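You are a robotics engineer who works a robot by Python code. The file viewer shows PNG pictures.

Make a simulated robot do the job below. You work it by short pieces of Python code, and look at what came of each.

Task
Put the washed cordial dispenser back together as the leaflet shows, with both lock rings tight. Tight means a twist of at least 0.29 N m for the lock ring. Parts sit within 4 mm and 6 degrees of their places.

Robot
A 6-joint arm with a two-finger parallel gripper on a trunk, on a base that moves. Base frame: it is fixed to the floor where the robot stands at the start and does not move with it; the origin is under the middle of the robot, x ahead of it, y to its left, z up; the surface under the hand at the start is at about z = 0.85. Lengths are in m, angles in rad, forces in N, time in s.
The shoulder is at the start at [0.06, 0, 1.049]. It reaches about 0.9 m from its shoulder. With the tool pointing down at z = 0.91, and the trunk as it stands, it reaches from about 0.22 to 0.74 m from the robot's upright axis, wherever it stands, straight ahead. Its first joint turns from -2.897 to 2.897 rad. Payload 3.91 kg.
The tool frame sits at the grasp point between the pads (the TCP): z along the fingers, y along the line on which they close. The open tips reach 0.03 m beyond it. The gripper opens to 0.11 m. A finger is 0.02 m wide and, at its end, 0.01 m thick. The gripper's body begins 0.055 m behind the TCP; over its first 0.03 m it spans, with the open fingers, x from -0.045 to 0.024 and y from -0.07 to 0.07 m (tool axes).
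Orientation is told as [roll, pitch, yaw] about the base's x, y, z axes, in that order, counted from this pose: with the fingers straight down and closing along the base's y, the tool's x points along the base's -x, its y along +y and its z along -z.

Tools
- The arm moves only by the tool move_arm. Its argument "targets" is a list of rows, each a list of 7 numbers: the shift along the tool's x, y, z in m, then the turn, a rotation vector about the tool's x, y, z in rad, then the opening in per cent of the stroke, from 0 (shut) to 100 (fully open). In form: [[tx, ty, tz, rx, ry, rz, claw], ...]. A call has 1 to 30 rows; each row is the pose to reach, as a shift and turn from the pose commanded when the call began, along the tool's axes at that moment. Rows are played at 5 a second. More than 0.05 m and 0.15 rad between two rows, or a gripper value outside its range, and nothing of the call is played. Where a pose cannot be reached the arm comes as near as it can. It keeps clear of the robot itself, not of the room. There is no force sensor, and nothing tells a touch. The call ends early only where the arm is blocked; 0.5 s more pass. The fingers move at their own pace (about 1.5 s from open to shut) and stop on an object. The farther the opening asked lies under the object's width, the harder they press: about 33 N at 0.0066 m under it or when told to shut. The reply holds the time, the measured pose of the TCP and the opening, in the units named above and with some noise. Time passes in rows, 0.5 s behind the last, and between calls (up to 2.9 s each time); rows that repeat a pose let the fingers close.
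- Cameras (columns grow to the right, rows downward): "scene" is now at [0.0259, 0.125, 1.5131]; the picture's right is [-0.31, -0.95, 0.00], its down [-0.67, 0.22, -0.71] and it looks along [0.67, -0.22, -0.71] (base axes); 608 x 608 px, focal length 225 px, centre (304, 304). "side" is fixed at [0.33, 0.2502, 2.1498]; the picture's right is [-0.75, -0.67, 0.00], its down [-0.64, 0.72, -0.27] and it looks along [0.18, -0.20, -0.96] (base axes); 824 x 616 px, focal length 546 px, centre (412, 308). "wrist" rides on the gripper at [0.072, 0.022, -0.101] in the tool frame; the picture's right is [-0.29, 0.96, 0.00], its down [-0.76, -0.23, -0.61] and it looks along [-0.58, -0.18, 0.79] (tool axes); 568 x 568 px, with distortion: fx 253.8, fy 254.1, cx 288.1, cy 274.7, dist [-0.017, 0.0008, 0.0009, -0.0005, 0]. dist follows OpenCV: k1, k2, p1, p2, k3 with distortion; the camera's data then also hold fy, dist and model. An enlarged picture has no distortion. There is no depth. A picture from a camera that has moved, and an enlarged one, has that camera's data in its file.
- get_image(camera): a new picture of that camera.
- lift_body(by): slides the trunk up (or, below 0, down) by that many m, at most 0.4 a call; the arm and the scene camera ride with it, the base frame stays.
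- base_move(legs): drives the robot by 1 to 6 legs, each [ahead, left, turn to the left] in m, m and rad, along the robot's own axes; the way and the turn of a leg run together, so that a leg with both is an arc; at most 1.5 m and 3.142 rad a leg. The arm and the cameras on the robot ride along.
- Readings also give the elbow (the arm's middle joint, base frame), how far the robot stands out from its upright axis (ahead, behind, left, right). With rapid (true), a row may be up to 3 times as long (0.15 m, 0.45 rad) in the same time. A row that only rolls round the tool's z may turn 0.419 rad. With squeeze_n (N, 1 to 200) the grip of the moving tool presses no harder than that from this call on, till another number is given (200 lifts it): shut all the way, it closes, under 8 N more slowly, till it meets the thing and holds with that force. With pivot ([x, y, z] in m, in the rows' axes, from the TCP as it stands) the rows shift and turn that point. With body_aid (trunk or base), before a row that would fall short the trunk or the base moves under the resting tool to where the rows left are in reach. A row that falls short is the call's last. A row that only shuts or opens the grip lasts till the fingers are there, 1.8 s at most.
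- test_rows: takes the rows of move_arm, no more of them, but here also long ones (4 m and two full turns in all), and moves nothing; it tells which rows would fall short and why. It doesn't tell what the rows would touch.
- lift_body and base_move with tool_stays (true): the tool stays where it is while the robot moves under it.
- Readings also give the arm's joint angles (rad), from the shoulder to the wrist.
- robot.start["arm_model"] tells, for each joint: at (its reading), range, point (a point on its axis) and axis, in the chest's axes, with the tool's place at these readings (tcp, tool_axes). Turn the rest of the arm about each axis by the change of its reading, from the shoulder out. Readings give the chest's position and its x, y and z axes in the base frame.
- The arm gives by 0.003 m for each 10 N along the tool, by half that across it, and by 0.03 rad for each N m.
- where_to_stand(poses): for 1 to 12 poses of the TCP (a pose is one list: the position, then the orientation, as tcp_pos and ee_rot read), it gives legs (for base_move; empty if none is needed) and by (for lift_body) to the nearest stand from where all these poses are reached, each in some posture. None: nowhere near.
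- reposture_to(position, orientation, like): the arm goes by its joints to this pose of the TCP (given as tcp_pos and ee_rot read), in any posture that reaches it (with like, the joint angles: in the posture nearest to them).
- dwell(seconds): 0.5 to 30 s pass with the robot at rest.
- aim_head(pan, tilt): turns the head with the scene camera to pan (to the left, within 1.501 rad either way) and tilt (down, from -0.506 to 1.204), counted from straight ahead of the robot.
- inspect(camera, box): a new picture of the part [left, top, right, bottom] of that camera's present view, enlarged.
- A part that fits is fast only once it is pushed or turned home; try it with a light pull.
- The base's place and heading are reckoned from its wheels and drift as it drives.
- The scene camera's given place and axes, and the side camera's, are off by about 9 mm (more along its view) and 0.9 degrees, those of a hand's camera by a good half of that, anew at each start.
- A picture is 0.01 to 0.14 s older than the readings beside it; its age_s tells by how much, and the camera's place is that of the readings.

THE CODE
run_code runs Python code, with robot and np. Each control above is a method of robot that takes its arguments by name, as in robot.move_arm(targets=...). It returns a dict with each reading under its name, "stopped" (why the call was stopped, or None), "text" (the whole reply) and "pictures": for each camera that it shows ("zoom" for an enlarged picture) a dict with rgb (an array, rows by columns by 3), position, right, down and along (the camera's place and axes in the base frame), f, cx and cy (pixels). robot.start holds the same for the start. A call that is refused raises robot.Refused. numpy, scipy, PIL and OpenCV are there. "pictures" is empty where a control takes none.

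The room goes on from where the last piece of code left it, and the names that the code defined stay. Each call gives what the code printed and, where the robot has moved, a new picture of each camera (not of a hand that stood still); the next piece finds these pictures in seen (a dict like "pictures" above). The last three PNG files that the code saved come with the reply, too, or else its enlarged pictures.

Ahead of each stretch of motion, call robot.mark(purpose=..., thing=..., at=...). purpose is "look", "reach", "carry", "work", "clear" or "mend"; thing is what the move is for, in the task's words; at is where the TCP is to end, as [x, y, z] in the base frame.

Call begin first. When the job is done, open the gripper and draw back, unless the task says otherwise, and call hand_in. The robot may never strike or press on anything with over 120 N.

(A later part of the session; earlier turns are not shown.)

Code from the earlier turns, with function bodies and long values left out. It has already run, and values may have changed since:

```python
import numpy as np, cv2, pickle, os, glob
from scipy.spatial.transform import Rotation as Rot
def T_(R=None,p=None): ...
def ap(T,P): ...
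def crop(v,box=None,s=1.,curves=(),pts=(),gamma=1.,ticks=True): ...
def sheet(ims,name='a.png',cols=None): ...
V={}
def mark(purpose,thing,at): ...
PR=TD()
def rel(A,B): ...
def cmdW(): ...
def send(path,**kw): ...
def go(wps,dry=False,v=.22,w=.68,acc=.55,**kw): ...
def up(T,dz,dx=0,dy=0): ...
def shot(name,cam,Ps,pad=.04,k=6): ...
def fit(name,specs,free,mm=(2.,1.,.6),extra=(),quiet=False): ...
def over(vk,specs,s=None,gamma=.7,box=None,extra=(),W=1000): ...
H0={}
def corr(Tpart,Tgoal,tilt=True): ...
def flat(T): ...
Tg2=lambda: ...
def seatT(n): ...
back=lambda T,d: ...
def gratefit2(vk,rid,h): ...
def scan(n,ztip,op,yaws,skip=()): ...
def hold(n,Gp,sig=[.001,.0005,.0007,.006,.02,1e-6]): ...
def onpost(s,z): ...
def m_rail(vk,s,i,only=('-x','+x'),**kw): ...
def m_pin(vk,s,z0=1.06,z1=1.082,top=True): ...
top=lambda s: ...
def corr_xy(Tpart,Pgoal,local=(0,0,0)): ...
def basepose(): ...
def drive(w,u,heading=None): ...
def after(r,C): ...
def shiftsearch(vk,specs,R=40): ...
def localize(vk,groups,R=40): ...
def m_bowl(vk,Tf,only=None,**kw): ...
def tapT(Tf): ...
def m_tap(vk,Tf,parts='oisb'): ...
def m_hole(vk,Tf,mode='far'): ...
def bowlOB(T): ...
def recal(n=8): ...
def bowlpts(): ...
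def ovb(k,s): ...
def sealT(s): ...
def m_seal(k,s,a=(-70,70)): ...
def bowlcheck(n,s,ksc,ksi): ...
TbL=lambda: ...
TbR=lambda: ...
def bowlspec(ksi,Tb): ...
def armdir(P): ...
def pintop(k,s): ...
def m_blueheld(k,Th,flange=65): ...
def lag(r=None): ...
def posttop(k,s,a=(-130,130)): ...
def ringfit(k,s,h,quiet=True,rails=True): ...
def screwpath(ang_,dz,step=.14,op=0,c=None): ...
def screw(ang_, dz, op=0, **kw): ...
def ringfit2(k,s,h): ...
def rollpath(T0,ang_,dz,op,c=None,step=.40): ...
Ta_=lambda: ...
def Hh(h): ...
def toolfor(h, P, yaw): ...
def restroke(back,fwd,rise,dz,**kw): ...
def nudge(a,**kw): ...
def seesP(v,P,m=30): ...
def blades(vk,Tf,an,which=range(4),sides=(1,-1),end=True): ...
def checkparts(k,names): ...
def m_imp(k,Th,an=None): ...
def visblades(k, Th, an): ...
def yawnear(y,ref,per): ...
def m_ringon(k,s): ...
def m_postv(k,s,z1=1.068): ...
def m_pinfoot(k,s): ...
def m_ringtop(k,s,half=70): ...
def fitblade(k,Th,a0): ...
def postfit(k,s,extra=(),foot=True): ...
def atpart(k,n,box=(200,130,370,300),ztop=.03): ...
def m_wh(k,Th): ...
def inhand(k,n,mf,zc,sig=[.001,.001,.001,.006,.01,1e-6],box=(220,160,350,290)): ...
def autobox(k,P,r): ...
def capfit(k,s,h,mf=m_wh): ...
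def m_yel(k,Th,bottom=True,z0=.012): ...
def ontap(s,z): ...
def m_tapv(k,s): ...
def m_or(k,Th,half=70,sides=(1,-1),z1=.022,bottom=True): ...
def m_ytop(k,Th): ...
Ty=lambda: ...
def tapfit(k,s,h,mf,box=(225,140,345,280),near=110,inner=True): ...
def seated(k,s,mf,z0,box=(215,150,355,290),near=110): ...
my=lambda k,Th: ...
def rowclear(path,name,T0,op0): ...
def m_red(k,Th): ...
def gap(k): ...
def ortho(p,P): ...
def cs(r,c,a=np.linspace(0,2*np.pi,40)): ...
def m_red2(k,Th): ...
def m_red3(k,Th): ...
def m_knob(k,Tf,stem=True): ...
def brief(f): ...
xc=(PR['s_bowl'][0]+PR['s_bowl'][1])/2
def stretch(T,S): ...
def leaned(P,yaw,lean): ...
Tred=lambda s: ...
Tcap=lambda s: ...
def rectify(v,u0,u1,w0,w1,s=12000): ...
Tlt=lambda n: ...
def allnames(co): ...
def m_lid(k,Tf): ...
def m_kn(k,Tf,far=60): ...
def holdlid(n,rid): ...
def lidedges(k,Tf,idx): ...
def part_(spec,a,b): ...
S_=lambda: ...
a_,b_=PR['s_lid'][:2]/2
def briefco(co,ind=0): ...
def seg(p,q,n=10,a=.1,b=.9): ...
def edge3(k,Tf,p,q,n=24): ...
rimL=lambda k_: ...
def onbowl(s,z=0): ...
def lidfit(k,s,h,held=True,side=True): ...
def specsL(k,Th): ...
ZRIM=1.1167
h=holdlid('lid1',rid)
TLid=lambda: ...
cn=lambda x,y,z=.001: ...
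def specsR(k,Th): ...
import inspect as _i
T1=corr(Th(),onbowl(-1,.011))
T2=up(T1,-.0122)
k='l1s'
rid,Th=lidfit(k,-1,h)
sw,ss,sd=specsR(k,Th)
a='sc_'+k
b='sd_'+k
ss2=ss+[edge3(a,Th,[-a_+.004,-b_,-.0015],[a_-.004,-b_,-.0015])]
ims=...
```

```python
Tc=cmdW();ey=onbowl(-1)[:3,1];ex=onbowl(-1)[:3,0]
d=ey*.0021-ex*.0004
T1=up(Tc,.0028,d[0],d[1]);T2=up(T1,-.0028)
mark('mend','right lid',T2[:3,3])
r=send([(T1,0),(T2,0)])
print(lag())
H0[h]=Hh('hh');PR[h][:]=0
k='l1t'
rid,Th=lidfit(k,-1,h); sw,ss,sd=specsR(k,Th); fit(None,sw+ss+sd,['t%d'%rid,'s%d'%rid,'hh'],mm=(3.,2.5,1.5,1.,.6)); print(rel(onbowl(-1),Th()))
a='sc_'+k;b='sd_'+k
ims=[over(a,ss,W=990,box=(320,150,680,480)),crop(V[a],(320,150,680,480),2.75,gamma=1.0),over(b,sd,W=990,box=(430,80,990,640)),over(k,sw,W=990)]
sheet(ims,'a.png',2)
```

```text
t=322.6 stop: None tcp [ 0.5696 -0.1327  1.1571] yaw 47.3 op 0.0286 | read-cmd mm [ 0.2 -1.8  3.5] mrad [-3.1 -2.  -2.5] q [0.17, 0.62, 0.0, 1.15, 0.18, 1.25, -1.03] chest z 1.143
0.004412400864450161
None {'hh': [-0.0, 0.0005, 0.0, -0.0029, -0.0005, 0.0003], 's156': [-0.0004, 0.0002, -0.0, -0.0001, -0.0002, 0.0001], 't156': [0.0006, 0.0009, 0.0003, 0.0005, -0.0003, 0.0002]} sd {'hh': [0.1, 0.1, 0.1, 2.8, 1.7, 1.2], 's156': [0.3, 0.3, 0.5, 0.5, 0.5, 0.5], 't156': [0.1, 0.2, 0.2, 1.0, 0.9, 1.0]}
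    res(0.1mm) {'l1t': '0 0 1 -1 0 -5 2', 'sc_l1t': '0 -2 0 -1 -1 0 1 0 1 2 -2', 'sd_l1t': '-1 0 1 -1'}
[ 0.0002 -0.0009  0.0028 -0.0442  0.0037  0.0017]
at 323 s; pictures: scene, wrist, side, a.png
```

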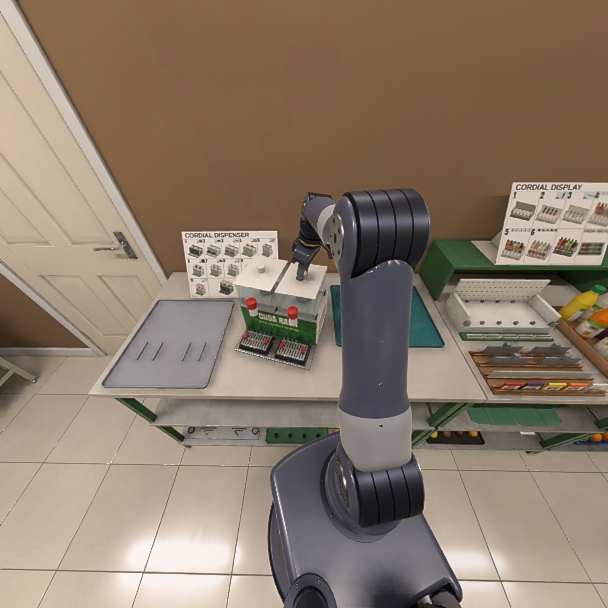

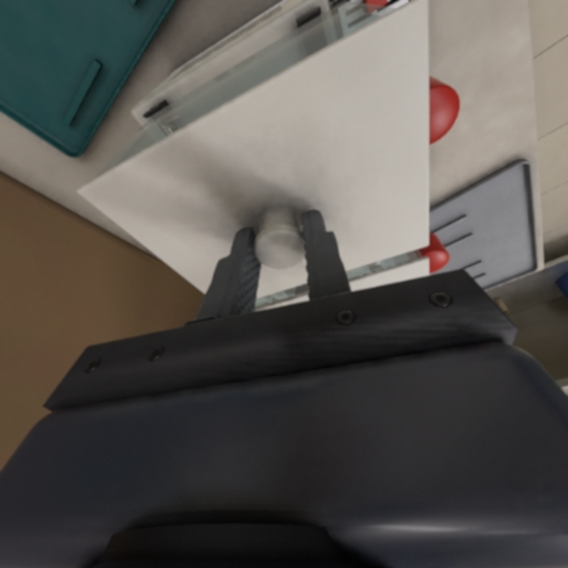

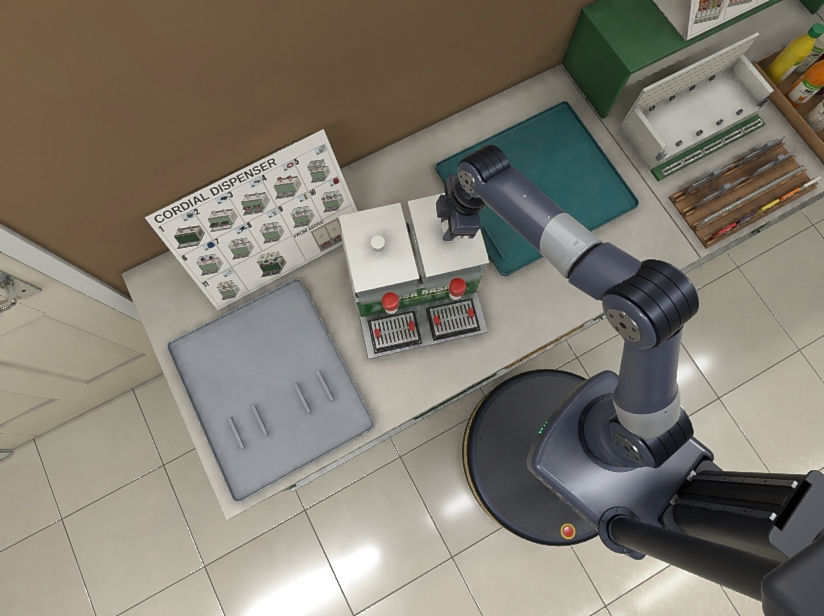

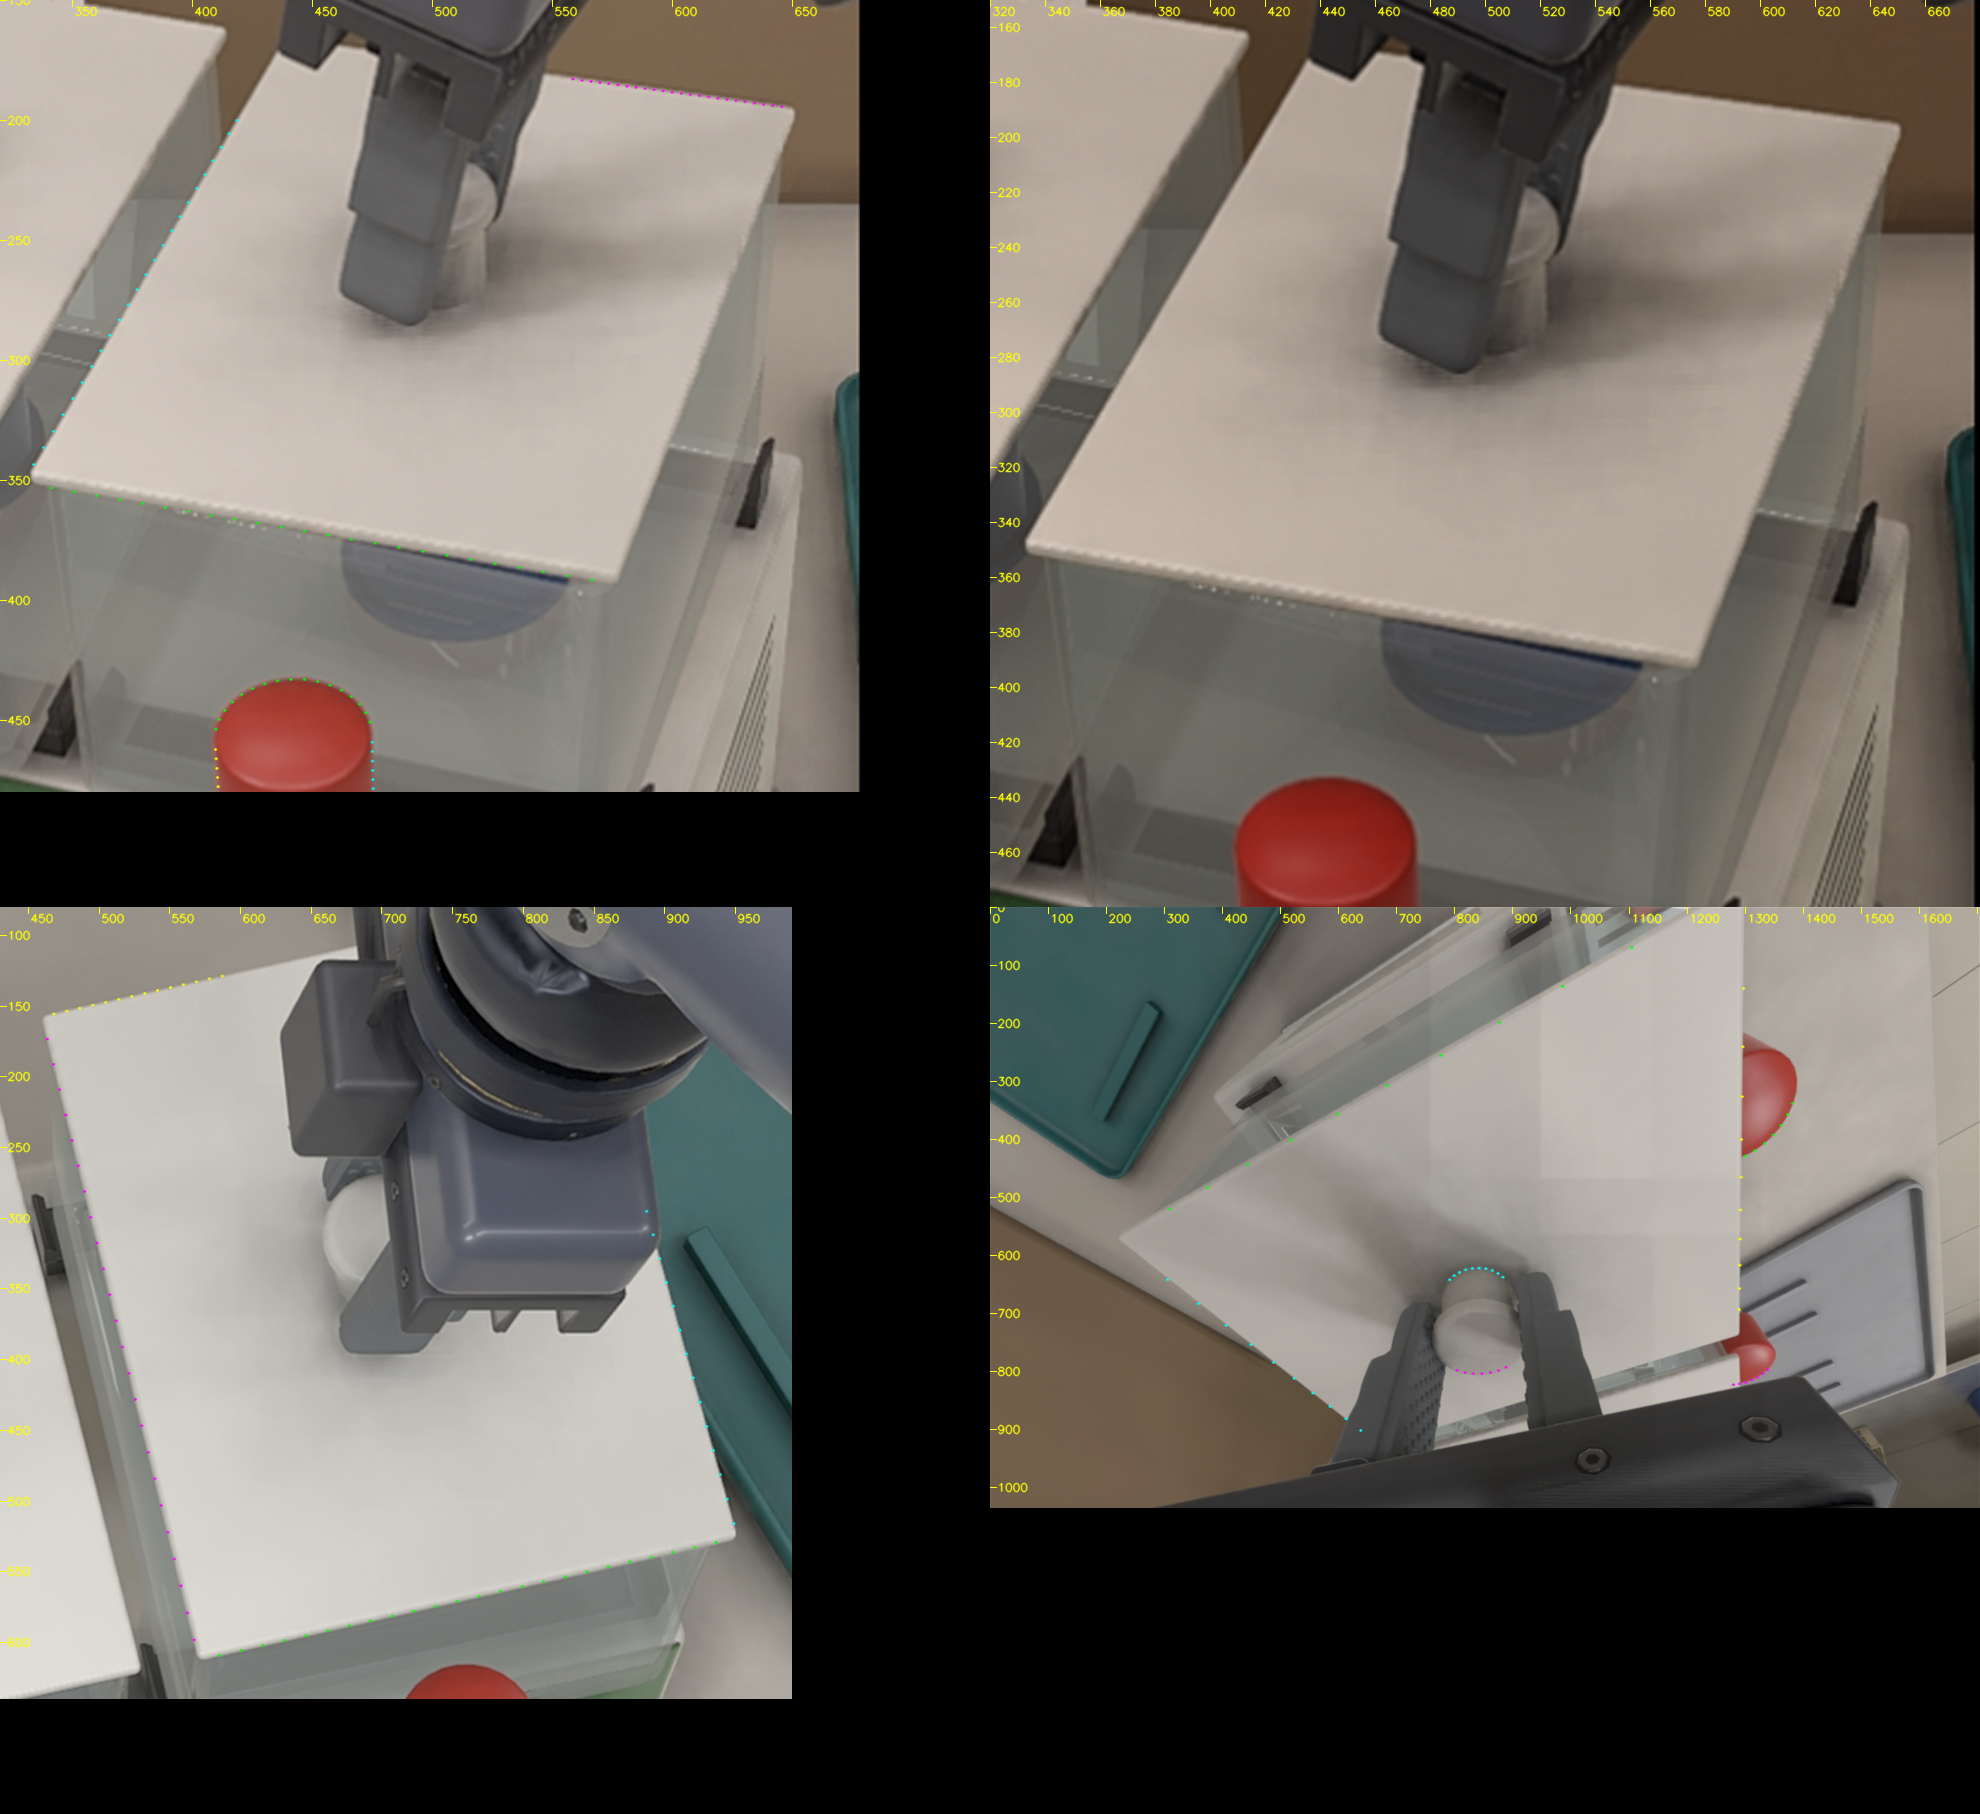

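```python
print([n for n in PR if not n[0] in 'ts' or n.startswith('s_')])
print({n:np.round(PR[n],4) for n in PR if n.startswith('s_')})
ims=[crop(V[a],(60,270,220,400),6,gamma=1.0),crop(V[a],(270,310,430,440),6,gamma=1.0),crop(V[a],(490,340,650,470),6,gamma=1.0),crop(V[a],(540,170,680,300),6,gamma=1.0)]
sheet(ims,'a.png',2)
```

```text
['wrist', 'B0', 'p_lfTL', 'p_lfTR', 'p_lfBL', 'p_pinL', 'p_pinR', 'p_l2FL', 'p_l2FR', 'p_l2BL', 'p_l2BR', 'p_l1FR', 'p_plFL', 'p_plFR', 'p_imp2', 'p_imp1', 'p_g2a', 'p_g1a', 'p_g1b', 'p_tabBL', 'p_f1', 'p_f2', 'p_f3', 'p_f4', 'rs', 'ms', 'zt', 's_ring', 's_blue', 's_red', 's_yel', 's_wh', 's_imp', 'ring1', 'ring2', 'blue1', 'blue2', 'red1', 'red2', 'yel1', 'yel2', 'wh1', 'wh2', 'imp1', 'imp2', 'D', 'dy', 'zh', 'zp', 's_post', 's_fr', 'k_fr', 's_rail', 's_gr', 's_tray', 's_grate', 's_lid', 'zl', 'grate1', 'grate2', 'lid1', 'lid2', 'ztr', 'zg', 's_knob', 'grate2x', 'B1', 'h_tray1', 'r_tray', 'rim', 'h_tray2', 'r_knob', 'h_grate1', 'h_grate1b', 'h_grate2', 'h_ring1', 's_pin', 'h_ring2', 'B2', 'bowl2', 'bowl1', 'zb', 's_bowl', 's_hole', 's_tap', 'r_bowl', 'h_bowl2', 'bowlL', 'h_bowl1', 'bowlR', 'B3', 'a_blue1', 'a_blue2', 'h_blue2', 's_ptop', 'hh', 'aa', 'h_blue1', 's_bl', 'a_imp1', 'a_imp2', 'h_imp2', 'ai', 'h_imp1', 'pz', 'h_wh2', 'h_wh1', 'zf', 'h_yel2', 's_or', 'yy', 'h_yel1', 'h_red2', 'h_red1', 's_rt', 's_kn', 'B4', 'h_lid2', 'h_lid1', 'eL']
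{'s_ring': array([0.0289, 0.0205, 0.0097]), 's_blue': array([0.0206, 0.0259, 0.0348, 0.0298]), 's_red': array([0.0172, 0.0265]), 's_yel': array([0.0079, 0.0516]), 's_wh': array([0.0117, 0.0338, 0.0267, 0.008 ]), 's_imp': array([0.0099, 0.0044, 0.0178]), 's_post': array([0.0199, 0.0164, 1.0556, 0.004 ]), 's_fr': array([-0.1457,  0.0835,  0.1184,  0.007 ,  0.0034]), 's_rail': array([-0.0826,  0.0473,  0.0157,  0.0684,  1.0095]), 's_gr': array([-0.0908,  0.1457,  0.999 ,  0.8647]), 's_tray': array([0.0747, 0.1098, 0.0257]), 's_grate': array([0.0661, 0.1013, 0.0041]), 's_lid': array([0.1713, 0.1315, 0.0017]), 's_knob': array([0.0196, 0.0118, 0.0135, 0.0419]), 's_pin': array([0.0027, 1.0855]), 's_bowl': array([-0.1039,  0.0628,  0.0642,  0.1044]), 's_hole': array([0.0208, 0.0037]), 's_tap': array([-0.1247,  0.0134,  0.0084,  0.0029,  0.0455]), 's_ptop': array([0.0166, 1.0556]), 's_bl': array([0.0257, 0.0013, 0.0083]), 's_or': array([0.008 , 0.0042, 0.0068, 0.0111, 0.0138, 0.0012]), 's_rt': array([0.0163, 0.027 ]), 's_kn': array([0.0144, 0.0237, 0.0116, 0.018 ])}
at 323 s; pictures: a.png
```

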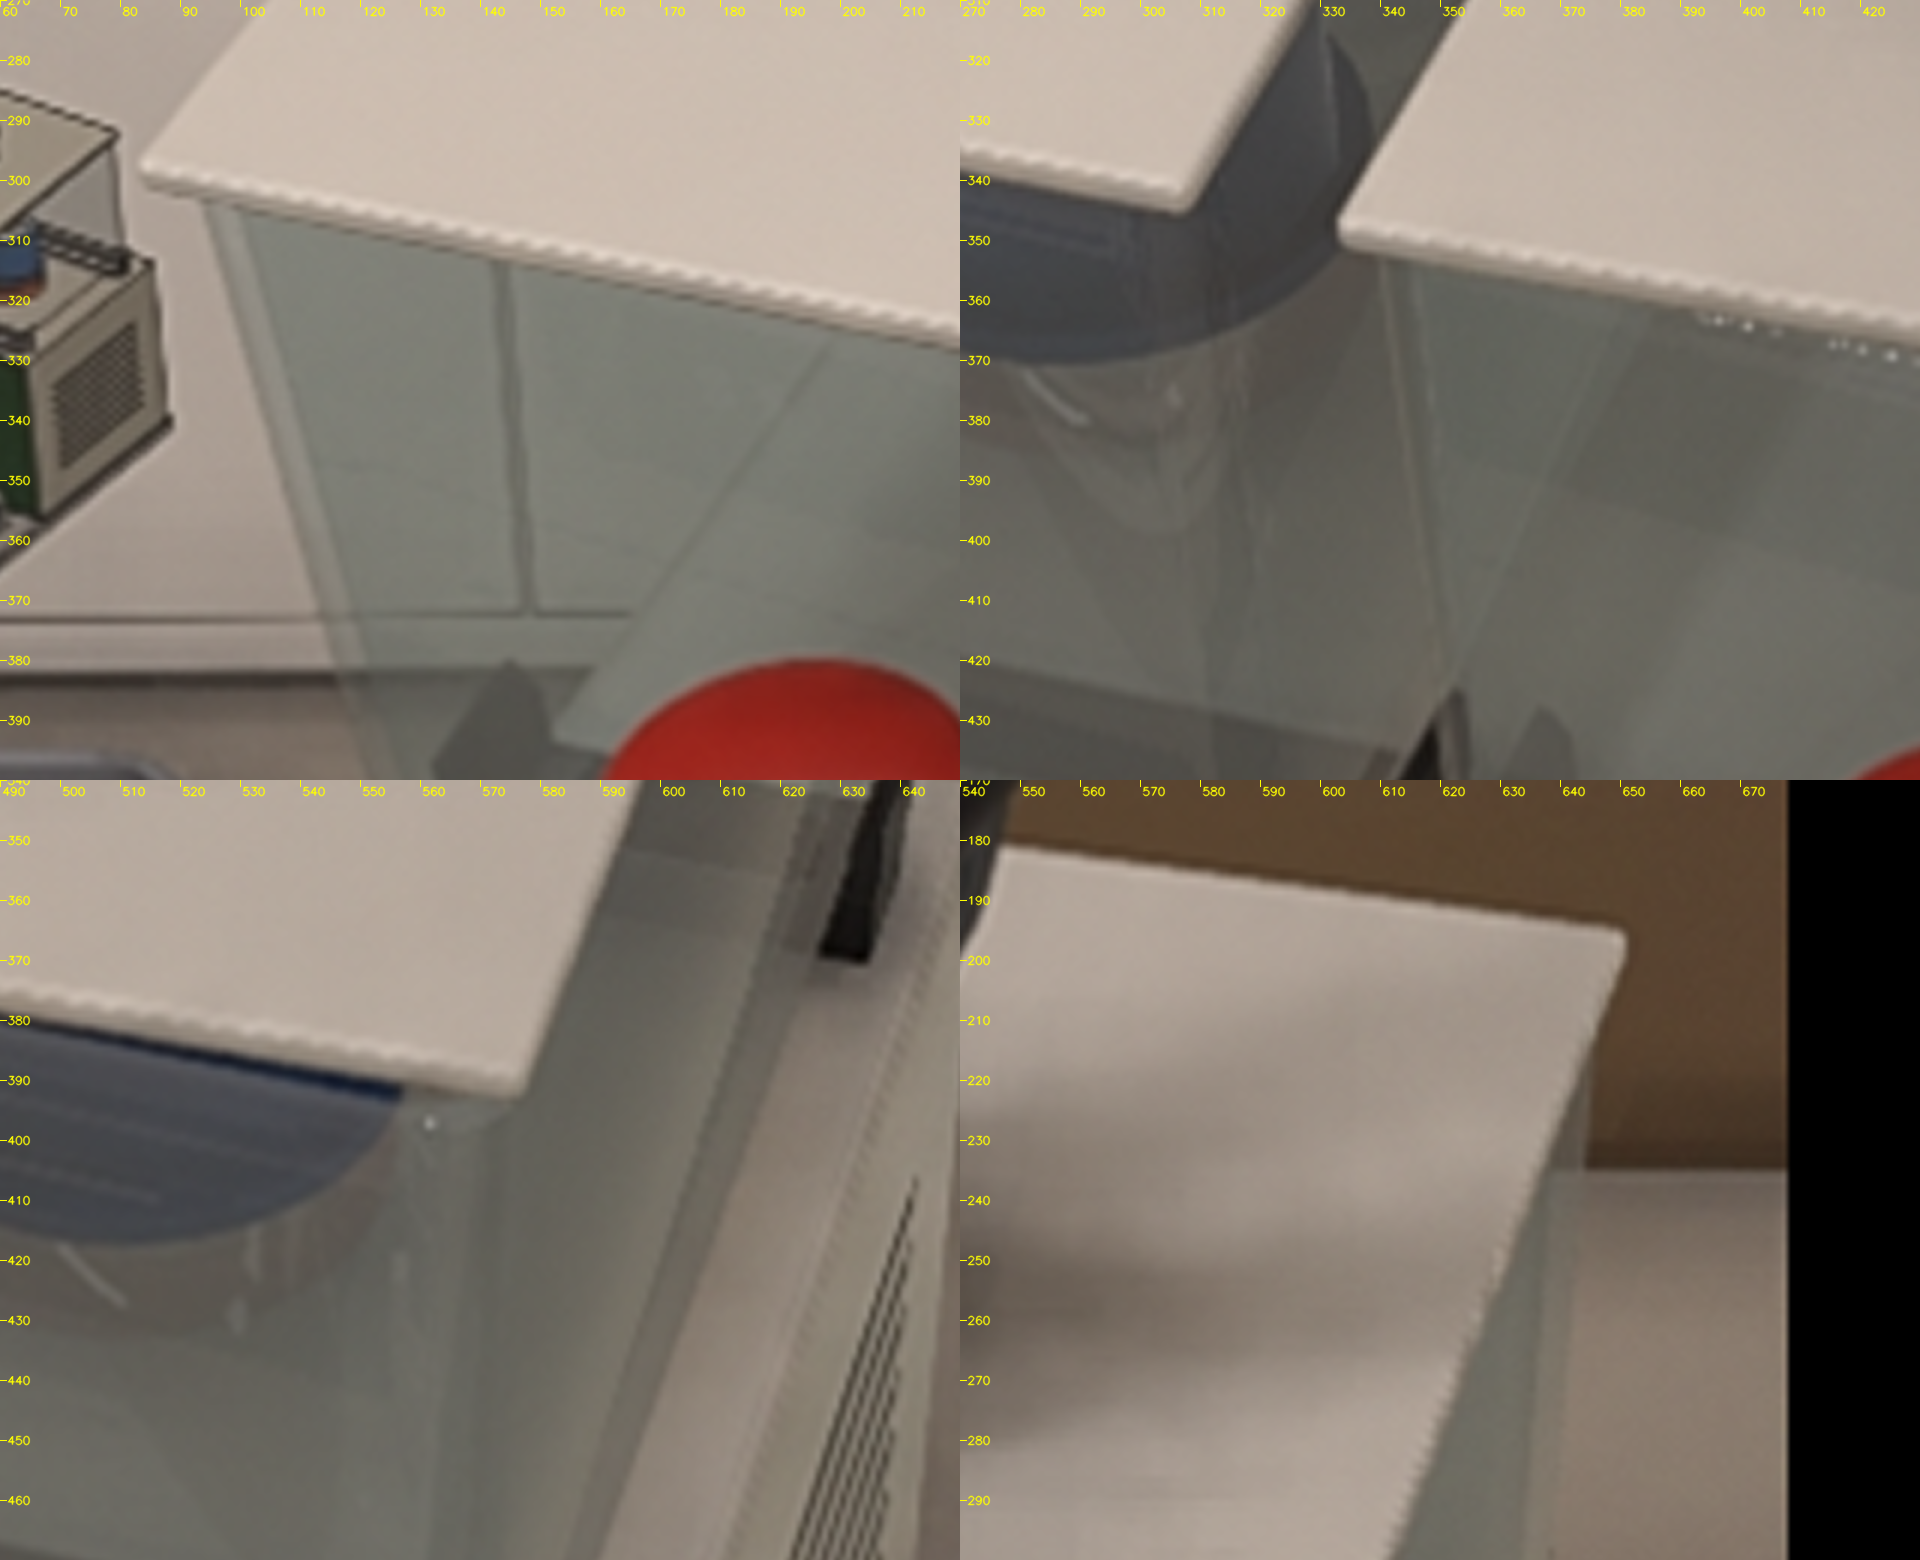

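```python
print(PR['r_bowl'],PR['s_bowl'],PR['eL'],TbR()[2,3],TbL()[2,3])
def rrect(x0,x1,hw,r,z,n=12):
    P=[]
    for cx_,cy_,a0 in ((x1-r,hw-r,0),(x0+r,hw-r,90),(x0+r,-hw+r,180),(x1-r,-hw+r,270)):
        for t in np.radians(np.linspace(a0,a0+90,n)): P.append([cx_+r*np.cos(t),cy_+r*np.sin(t),z])
    P=np.array(P+[P[0]]);Q=[]
    for p,q in zip(P[:-1],P[1:]):
        m=max(1,int(np.linalg.norm(q-p)/.003));Q+=list(np.linspace(p,q,m,endpoint=False))
    return np.array(Q)
sb=PR['s_bowl'];rb=float(np.ravel(PR['r_bowl'])[0])
def bspec(vk):
    out=[]
    for Tb in (TbL,TbR):
        for z in (sb[3],sb[3]-.03):
            out.append((vk,(lambda Tb=Tb,z=z:ap(Tb(),rrect(sb[0],sb[1],sb[2],rb,z)))))
    return out
S=bspec(a)
ims=[over(a,S,s=6,box=bx,gamma=1.0) for bx in ((60,270,220,400),(270,310,430,440),(490,340,650,470),(540,170,680,300))]
sheet(ims,'a.png',2)
```

```text
[0.0021 0.0008] [-0.1039  0.0628  0.0642  0.1044] [-0.0002 -0.0001  0.0004 -0.0078  0.0047  0.0009] 1.0103262320185908 1.0101488169185324
at 323 s; pictures: a.png
```

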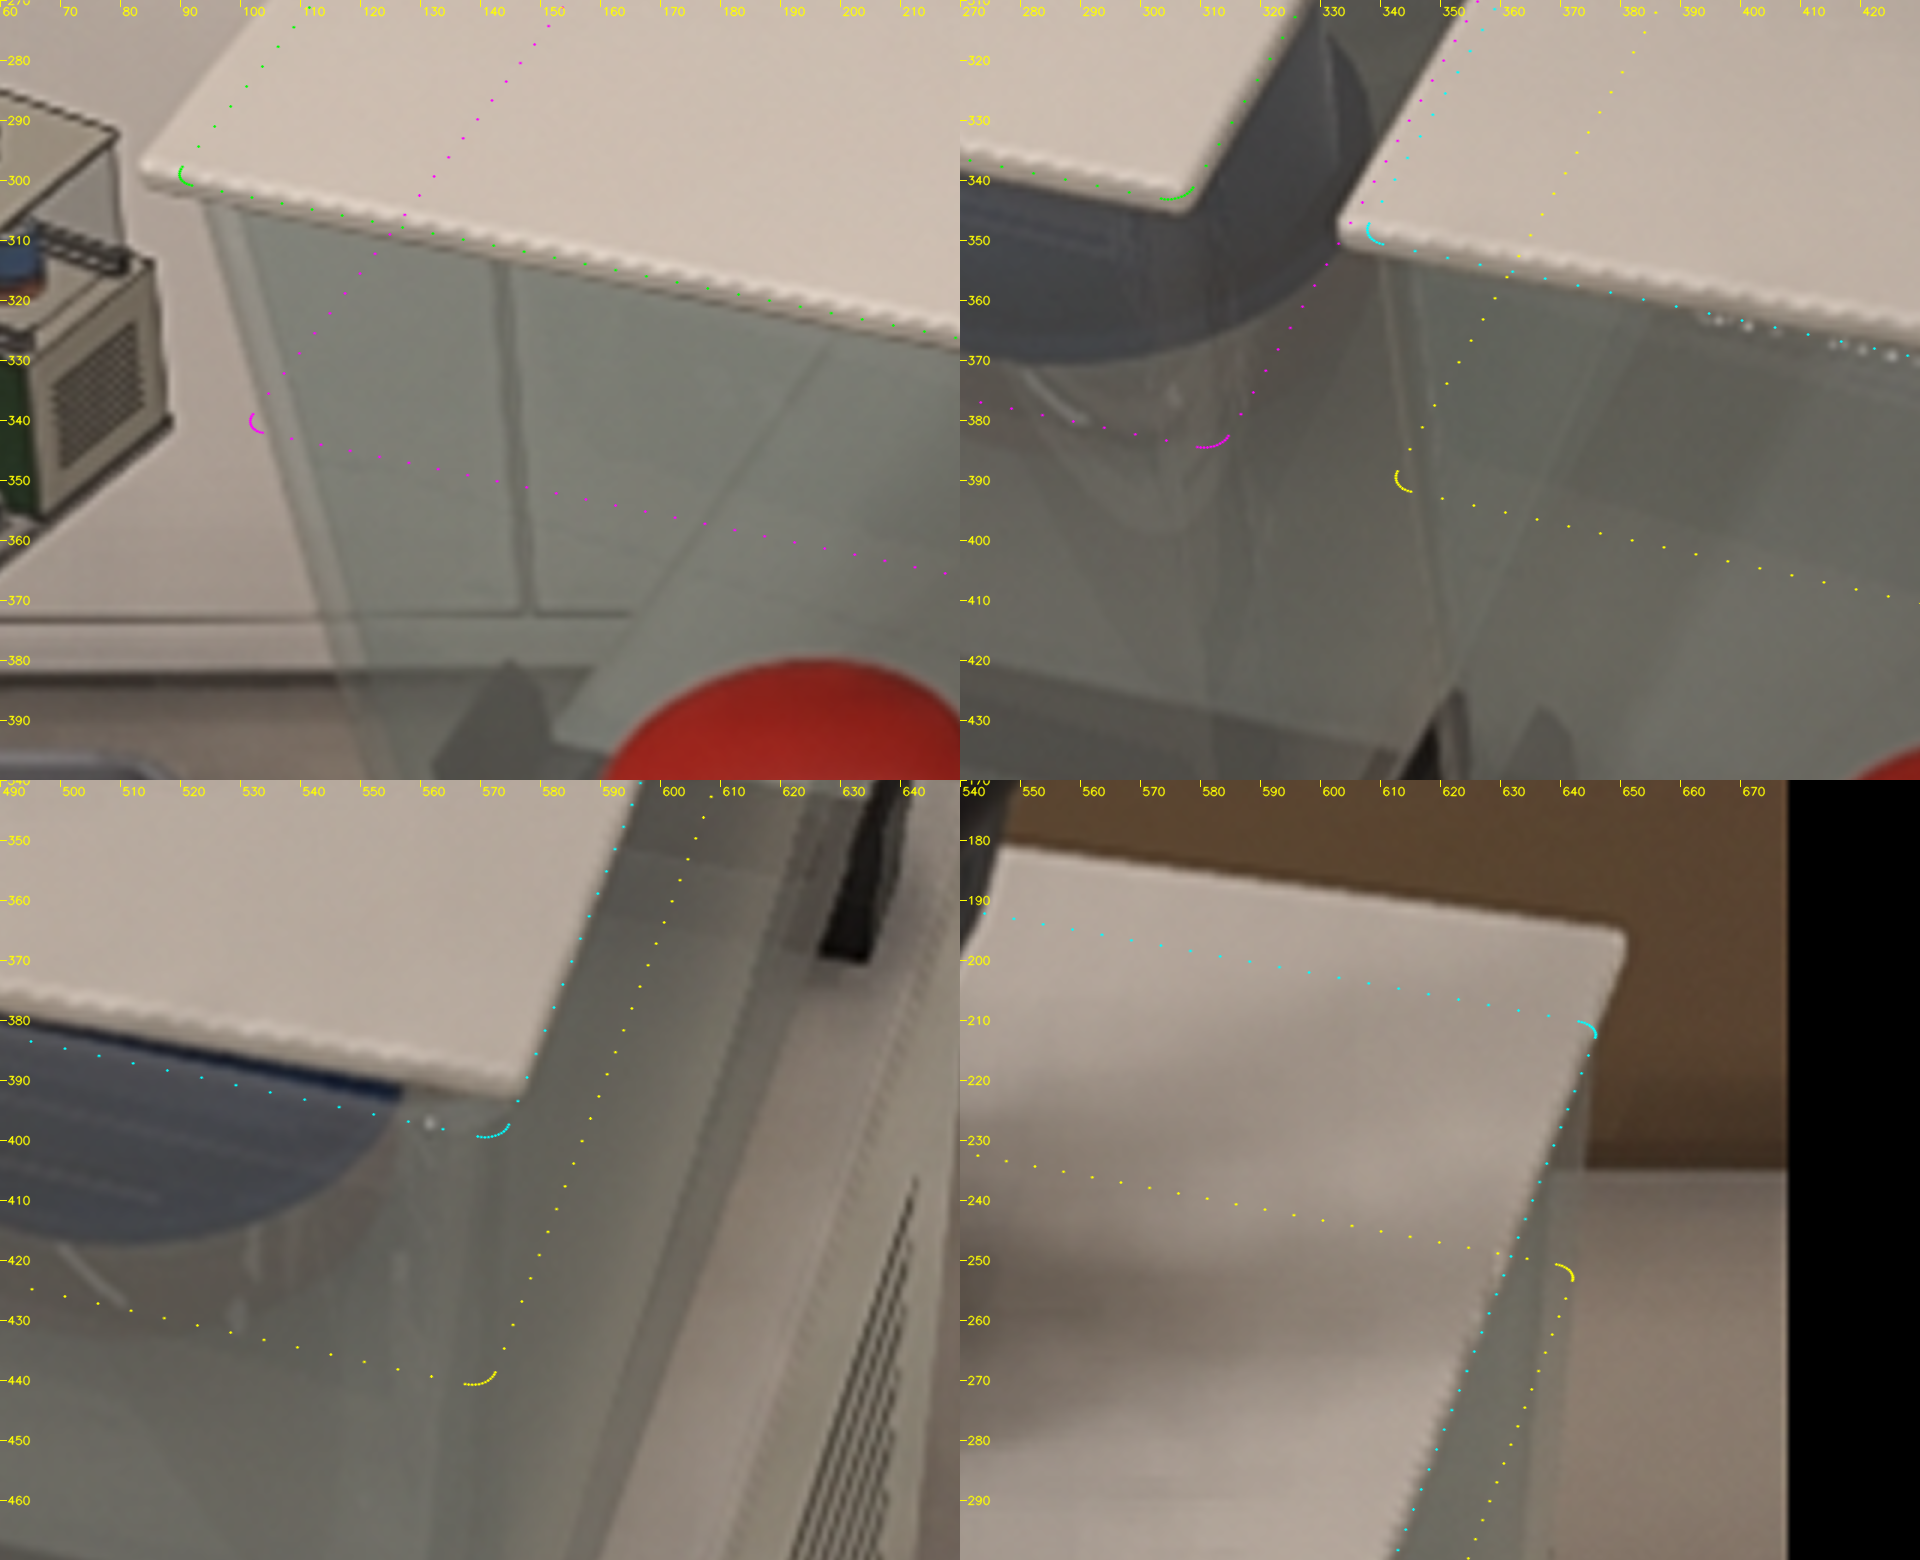

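```python
Tc=cmdW()
T1=up(Tc,.0056)
mark('mend','right lid',T1[:3,3])
r=send([(T1,0)])
print(lag())
H0[h]=Hh('hh');PR[h][:]=0
k='l1u'
rid,Th=lidfit(k,-1,h); sw,ss,sd=specsR(k,Th); fit(None,sw+ss+sd,['t%d'%rid,'s%d'%rid,'hh'],mm=(3.,2.5,1.5,1.,.6)); print(rel(onbowl(-1),Th()))
a='sc_'+k;b='sd_'+k
ims=[over(a,ss,W=990,box=(320,150,680,480)),crop(V[a],(320,150,680,480),2.75,gamma=1.0),over(b,sd,W=990,box=(430,80,990,640)),over(k,sw,W=990)]
sheet(ims,'a.png',2)
```

```text
t=323.2 stop: None tcp [ 0.5697 -0.1309  1.1577] yaw 47.3 op 0.0286 | read-cmd mm [ 0.3 -0.  -1.5] mrad [-3.1 -2.  -2.5] q [0.17, 0.62, 0.0, 1.15, 0.18, 1.25, -1.03] chest z 1.143
-0.000420768337033417
None {'hh': [0.0, -0.0003, -0.0, -0.0007, 0.0011, -0.0022], 's157': [-0.0004, 0.0002, 0.0, -0.0001, -0.0002, 0.0002], 't157': [0.0006, 0.0011, 0.0002, 0.0006, 0.0, -0.0002]} sd {'hh': [0.1, 0.1, 0.1, 2.8, 1.7, 1.4], 's157': [0.3, 0.3, 0.5, 0.5, 0.5, 0.5], 't157': [0.1, 0.2, 0.2, 1.0, 0.9, 1.0]}
    res(0.1mm) {'l1u': '0 0 1 0 -6 -6 1', 'sc_l1u': '1 -2 0 -1 -1 0 1 0 1 2 -2', 'sd_l1u': '-1 0 1 -1'}
[-0.0001 -0.0002  0.0033 -0.0459  0.0035  0.0002]
at 323 s; pictures: scene, wrist, side, a.png
```

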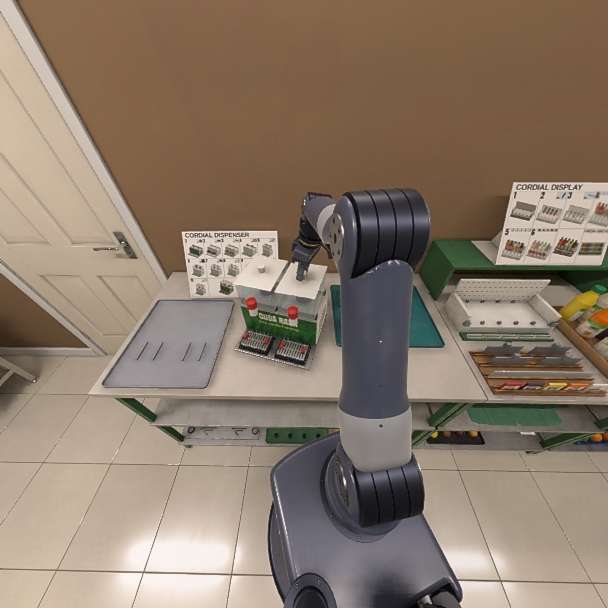

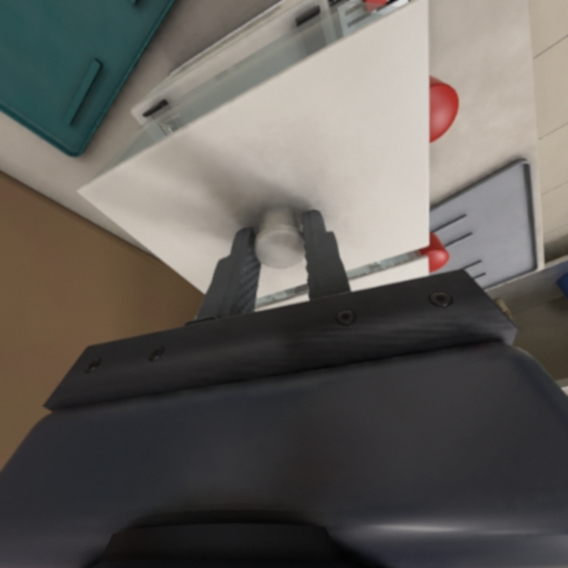

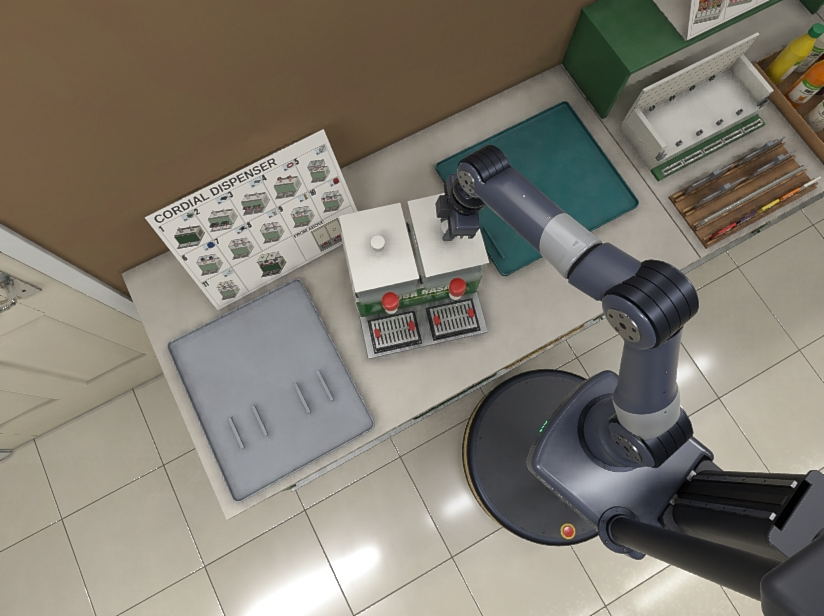

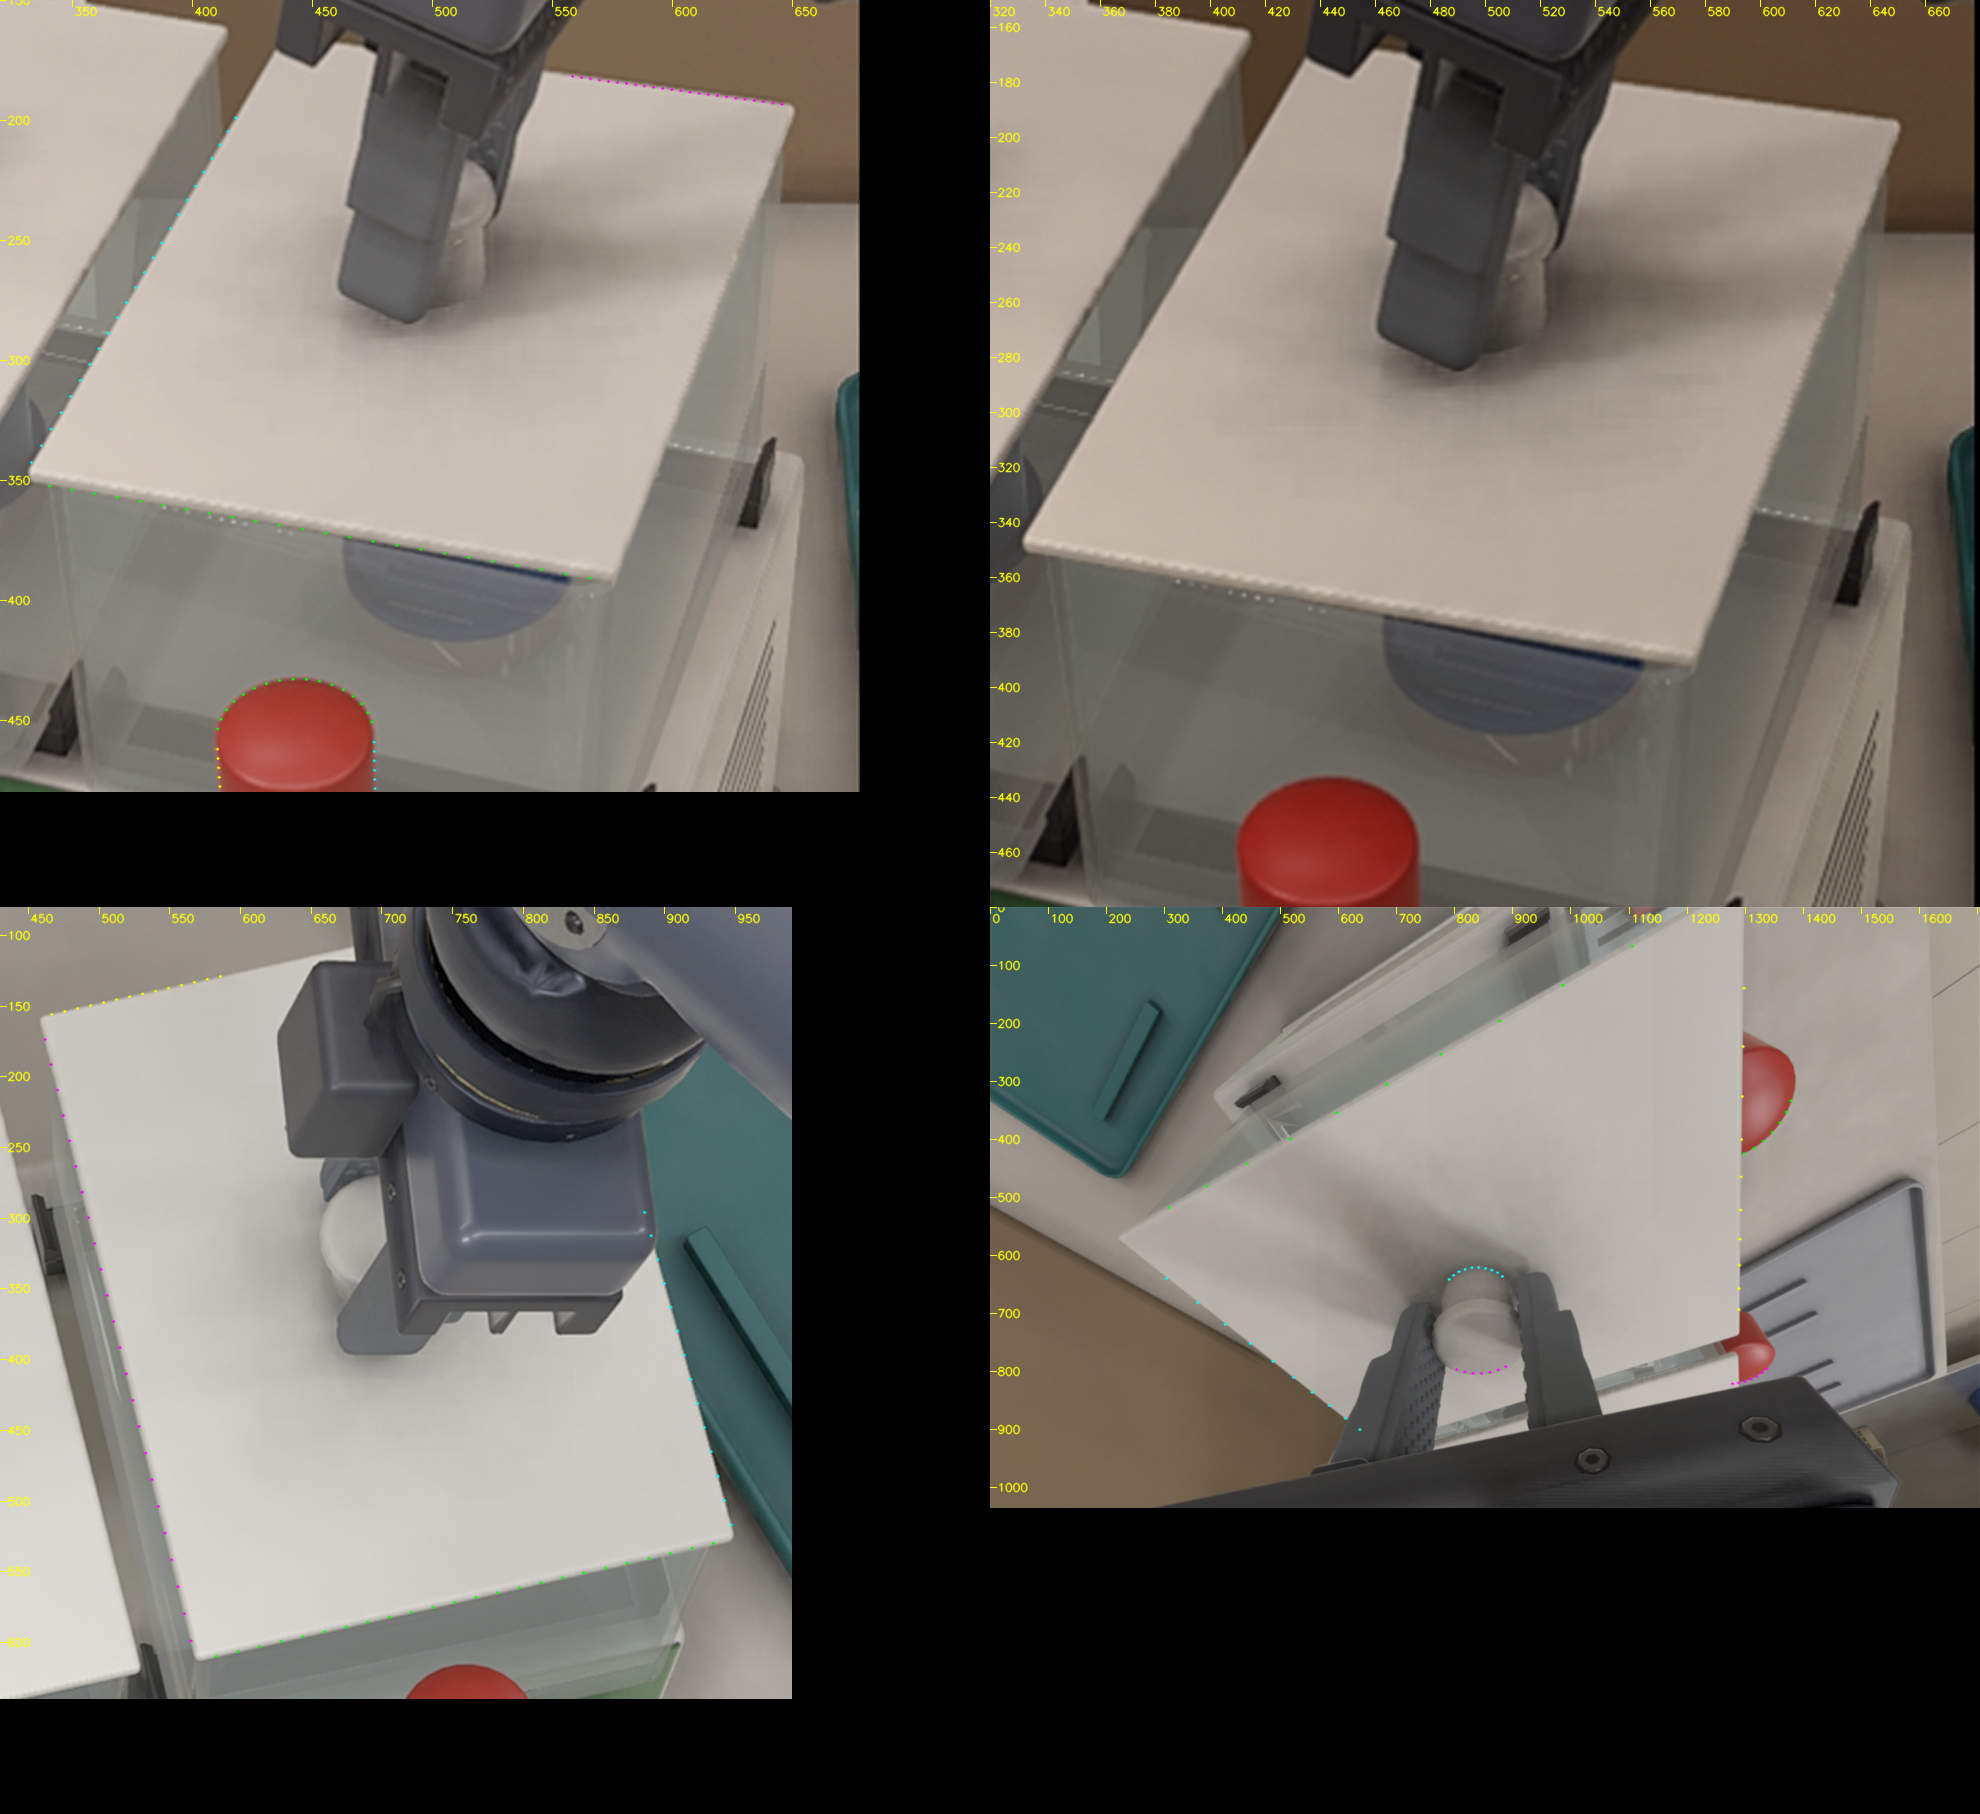

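```python
H0[h]=Hh('hh');PR[h][:]=0
G=lambda y,z,rx: onbowl(-1)@T_(Rot.from_rotvec([rx,0,0]).as_matrix(),[0,y,z])
T1=corr(Th(),G(.0007,.0030,-.036));T2=corr(Th(),G(.0006,.0012,-.012));T3=corr(Th(),G(.0004,-.0014,0))
mark('carry','right lid',T3[:3,3])
r=send([(T1,0),(T2,0),(T3,0)])
print(lag())
k='l1v'
rid,Th=lidfit(k,-1,h); sw,ss,sd=specsR(k,Th); fit(None,sw+ss+sd,['t%d'%rid,'s%d'%rid,'hh'],mm=(3.,2.5,1.5,1.,.6)); print(rel(onbowl(-1),Th()))
a='sc_'+k;b='sd_'+k
ims=[over(a,ss,W=990,box=(320,150,680,480)),crop(V[a],(320,150,680,480),2.75,gamma=1.0),over(b,sd,W=990,box=(430,80,990,640)),over(k,sw,W=990)]
sheet(ims,'a.png',2)
```

```text
move mm/mrad [ 0.6  0.7 -0.3  6.1 -8.6 -0.2]
move mm/mrad [  0.5   0.6  -2.1  25.7 -22.4  -0.2]
move mm/mrad [  0.4   0.5  -4.7  35.6 -29.3  -0.2]
t=324.1 stop: None tcp [ 0.5696 -0.1323  1.1551] yaw 47.0 op 0.0286 | read-cmd mm [ 1.  -0.5  0.9] mrad [-4.8 -3.8 -7.5] q [0.19, 0.61, 0.0, 1.18, 0.22, 1.22, -1.06] chest z 1.143
0.0012012613565159924
None {'hh': [-0.0001, 0.0002, -0.0, -0.0005, -0.0013, 0.0011], 's158': [-0.0002, 0.0001, -0.0001, -0.0, -0.0001, 0.0001], 't158': [0.0001, 0.0008, 0.0002, 0.0009, 0.0007, 0.0004]} sd {'hh': [0.1, 0.1, 0.1, 2.6, 1.7, 1.3], 's158': [0.3, 0.4, 0.5, 0.5, 0.5, 0.5], 't158': [0.1, 0.2, 0.2, 1.0, 0.9, 1.0]}
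    res(0.1mm) {'l1v': '1 0 1 0 -1 -6 1', 'sc_l1v': '1 -2 0 -1 -1 0 1 0 1 1 -3', 'sd_l1v': '-1 0 1 0'}
[ 0.0002  0.0002  0.0005 -0.001  -0.0003 -0.0024]
at 324 s; pictures: scene, wrist, side, a.png
```

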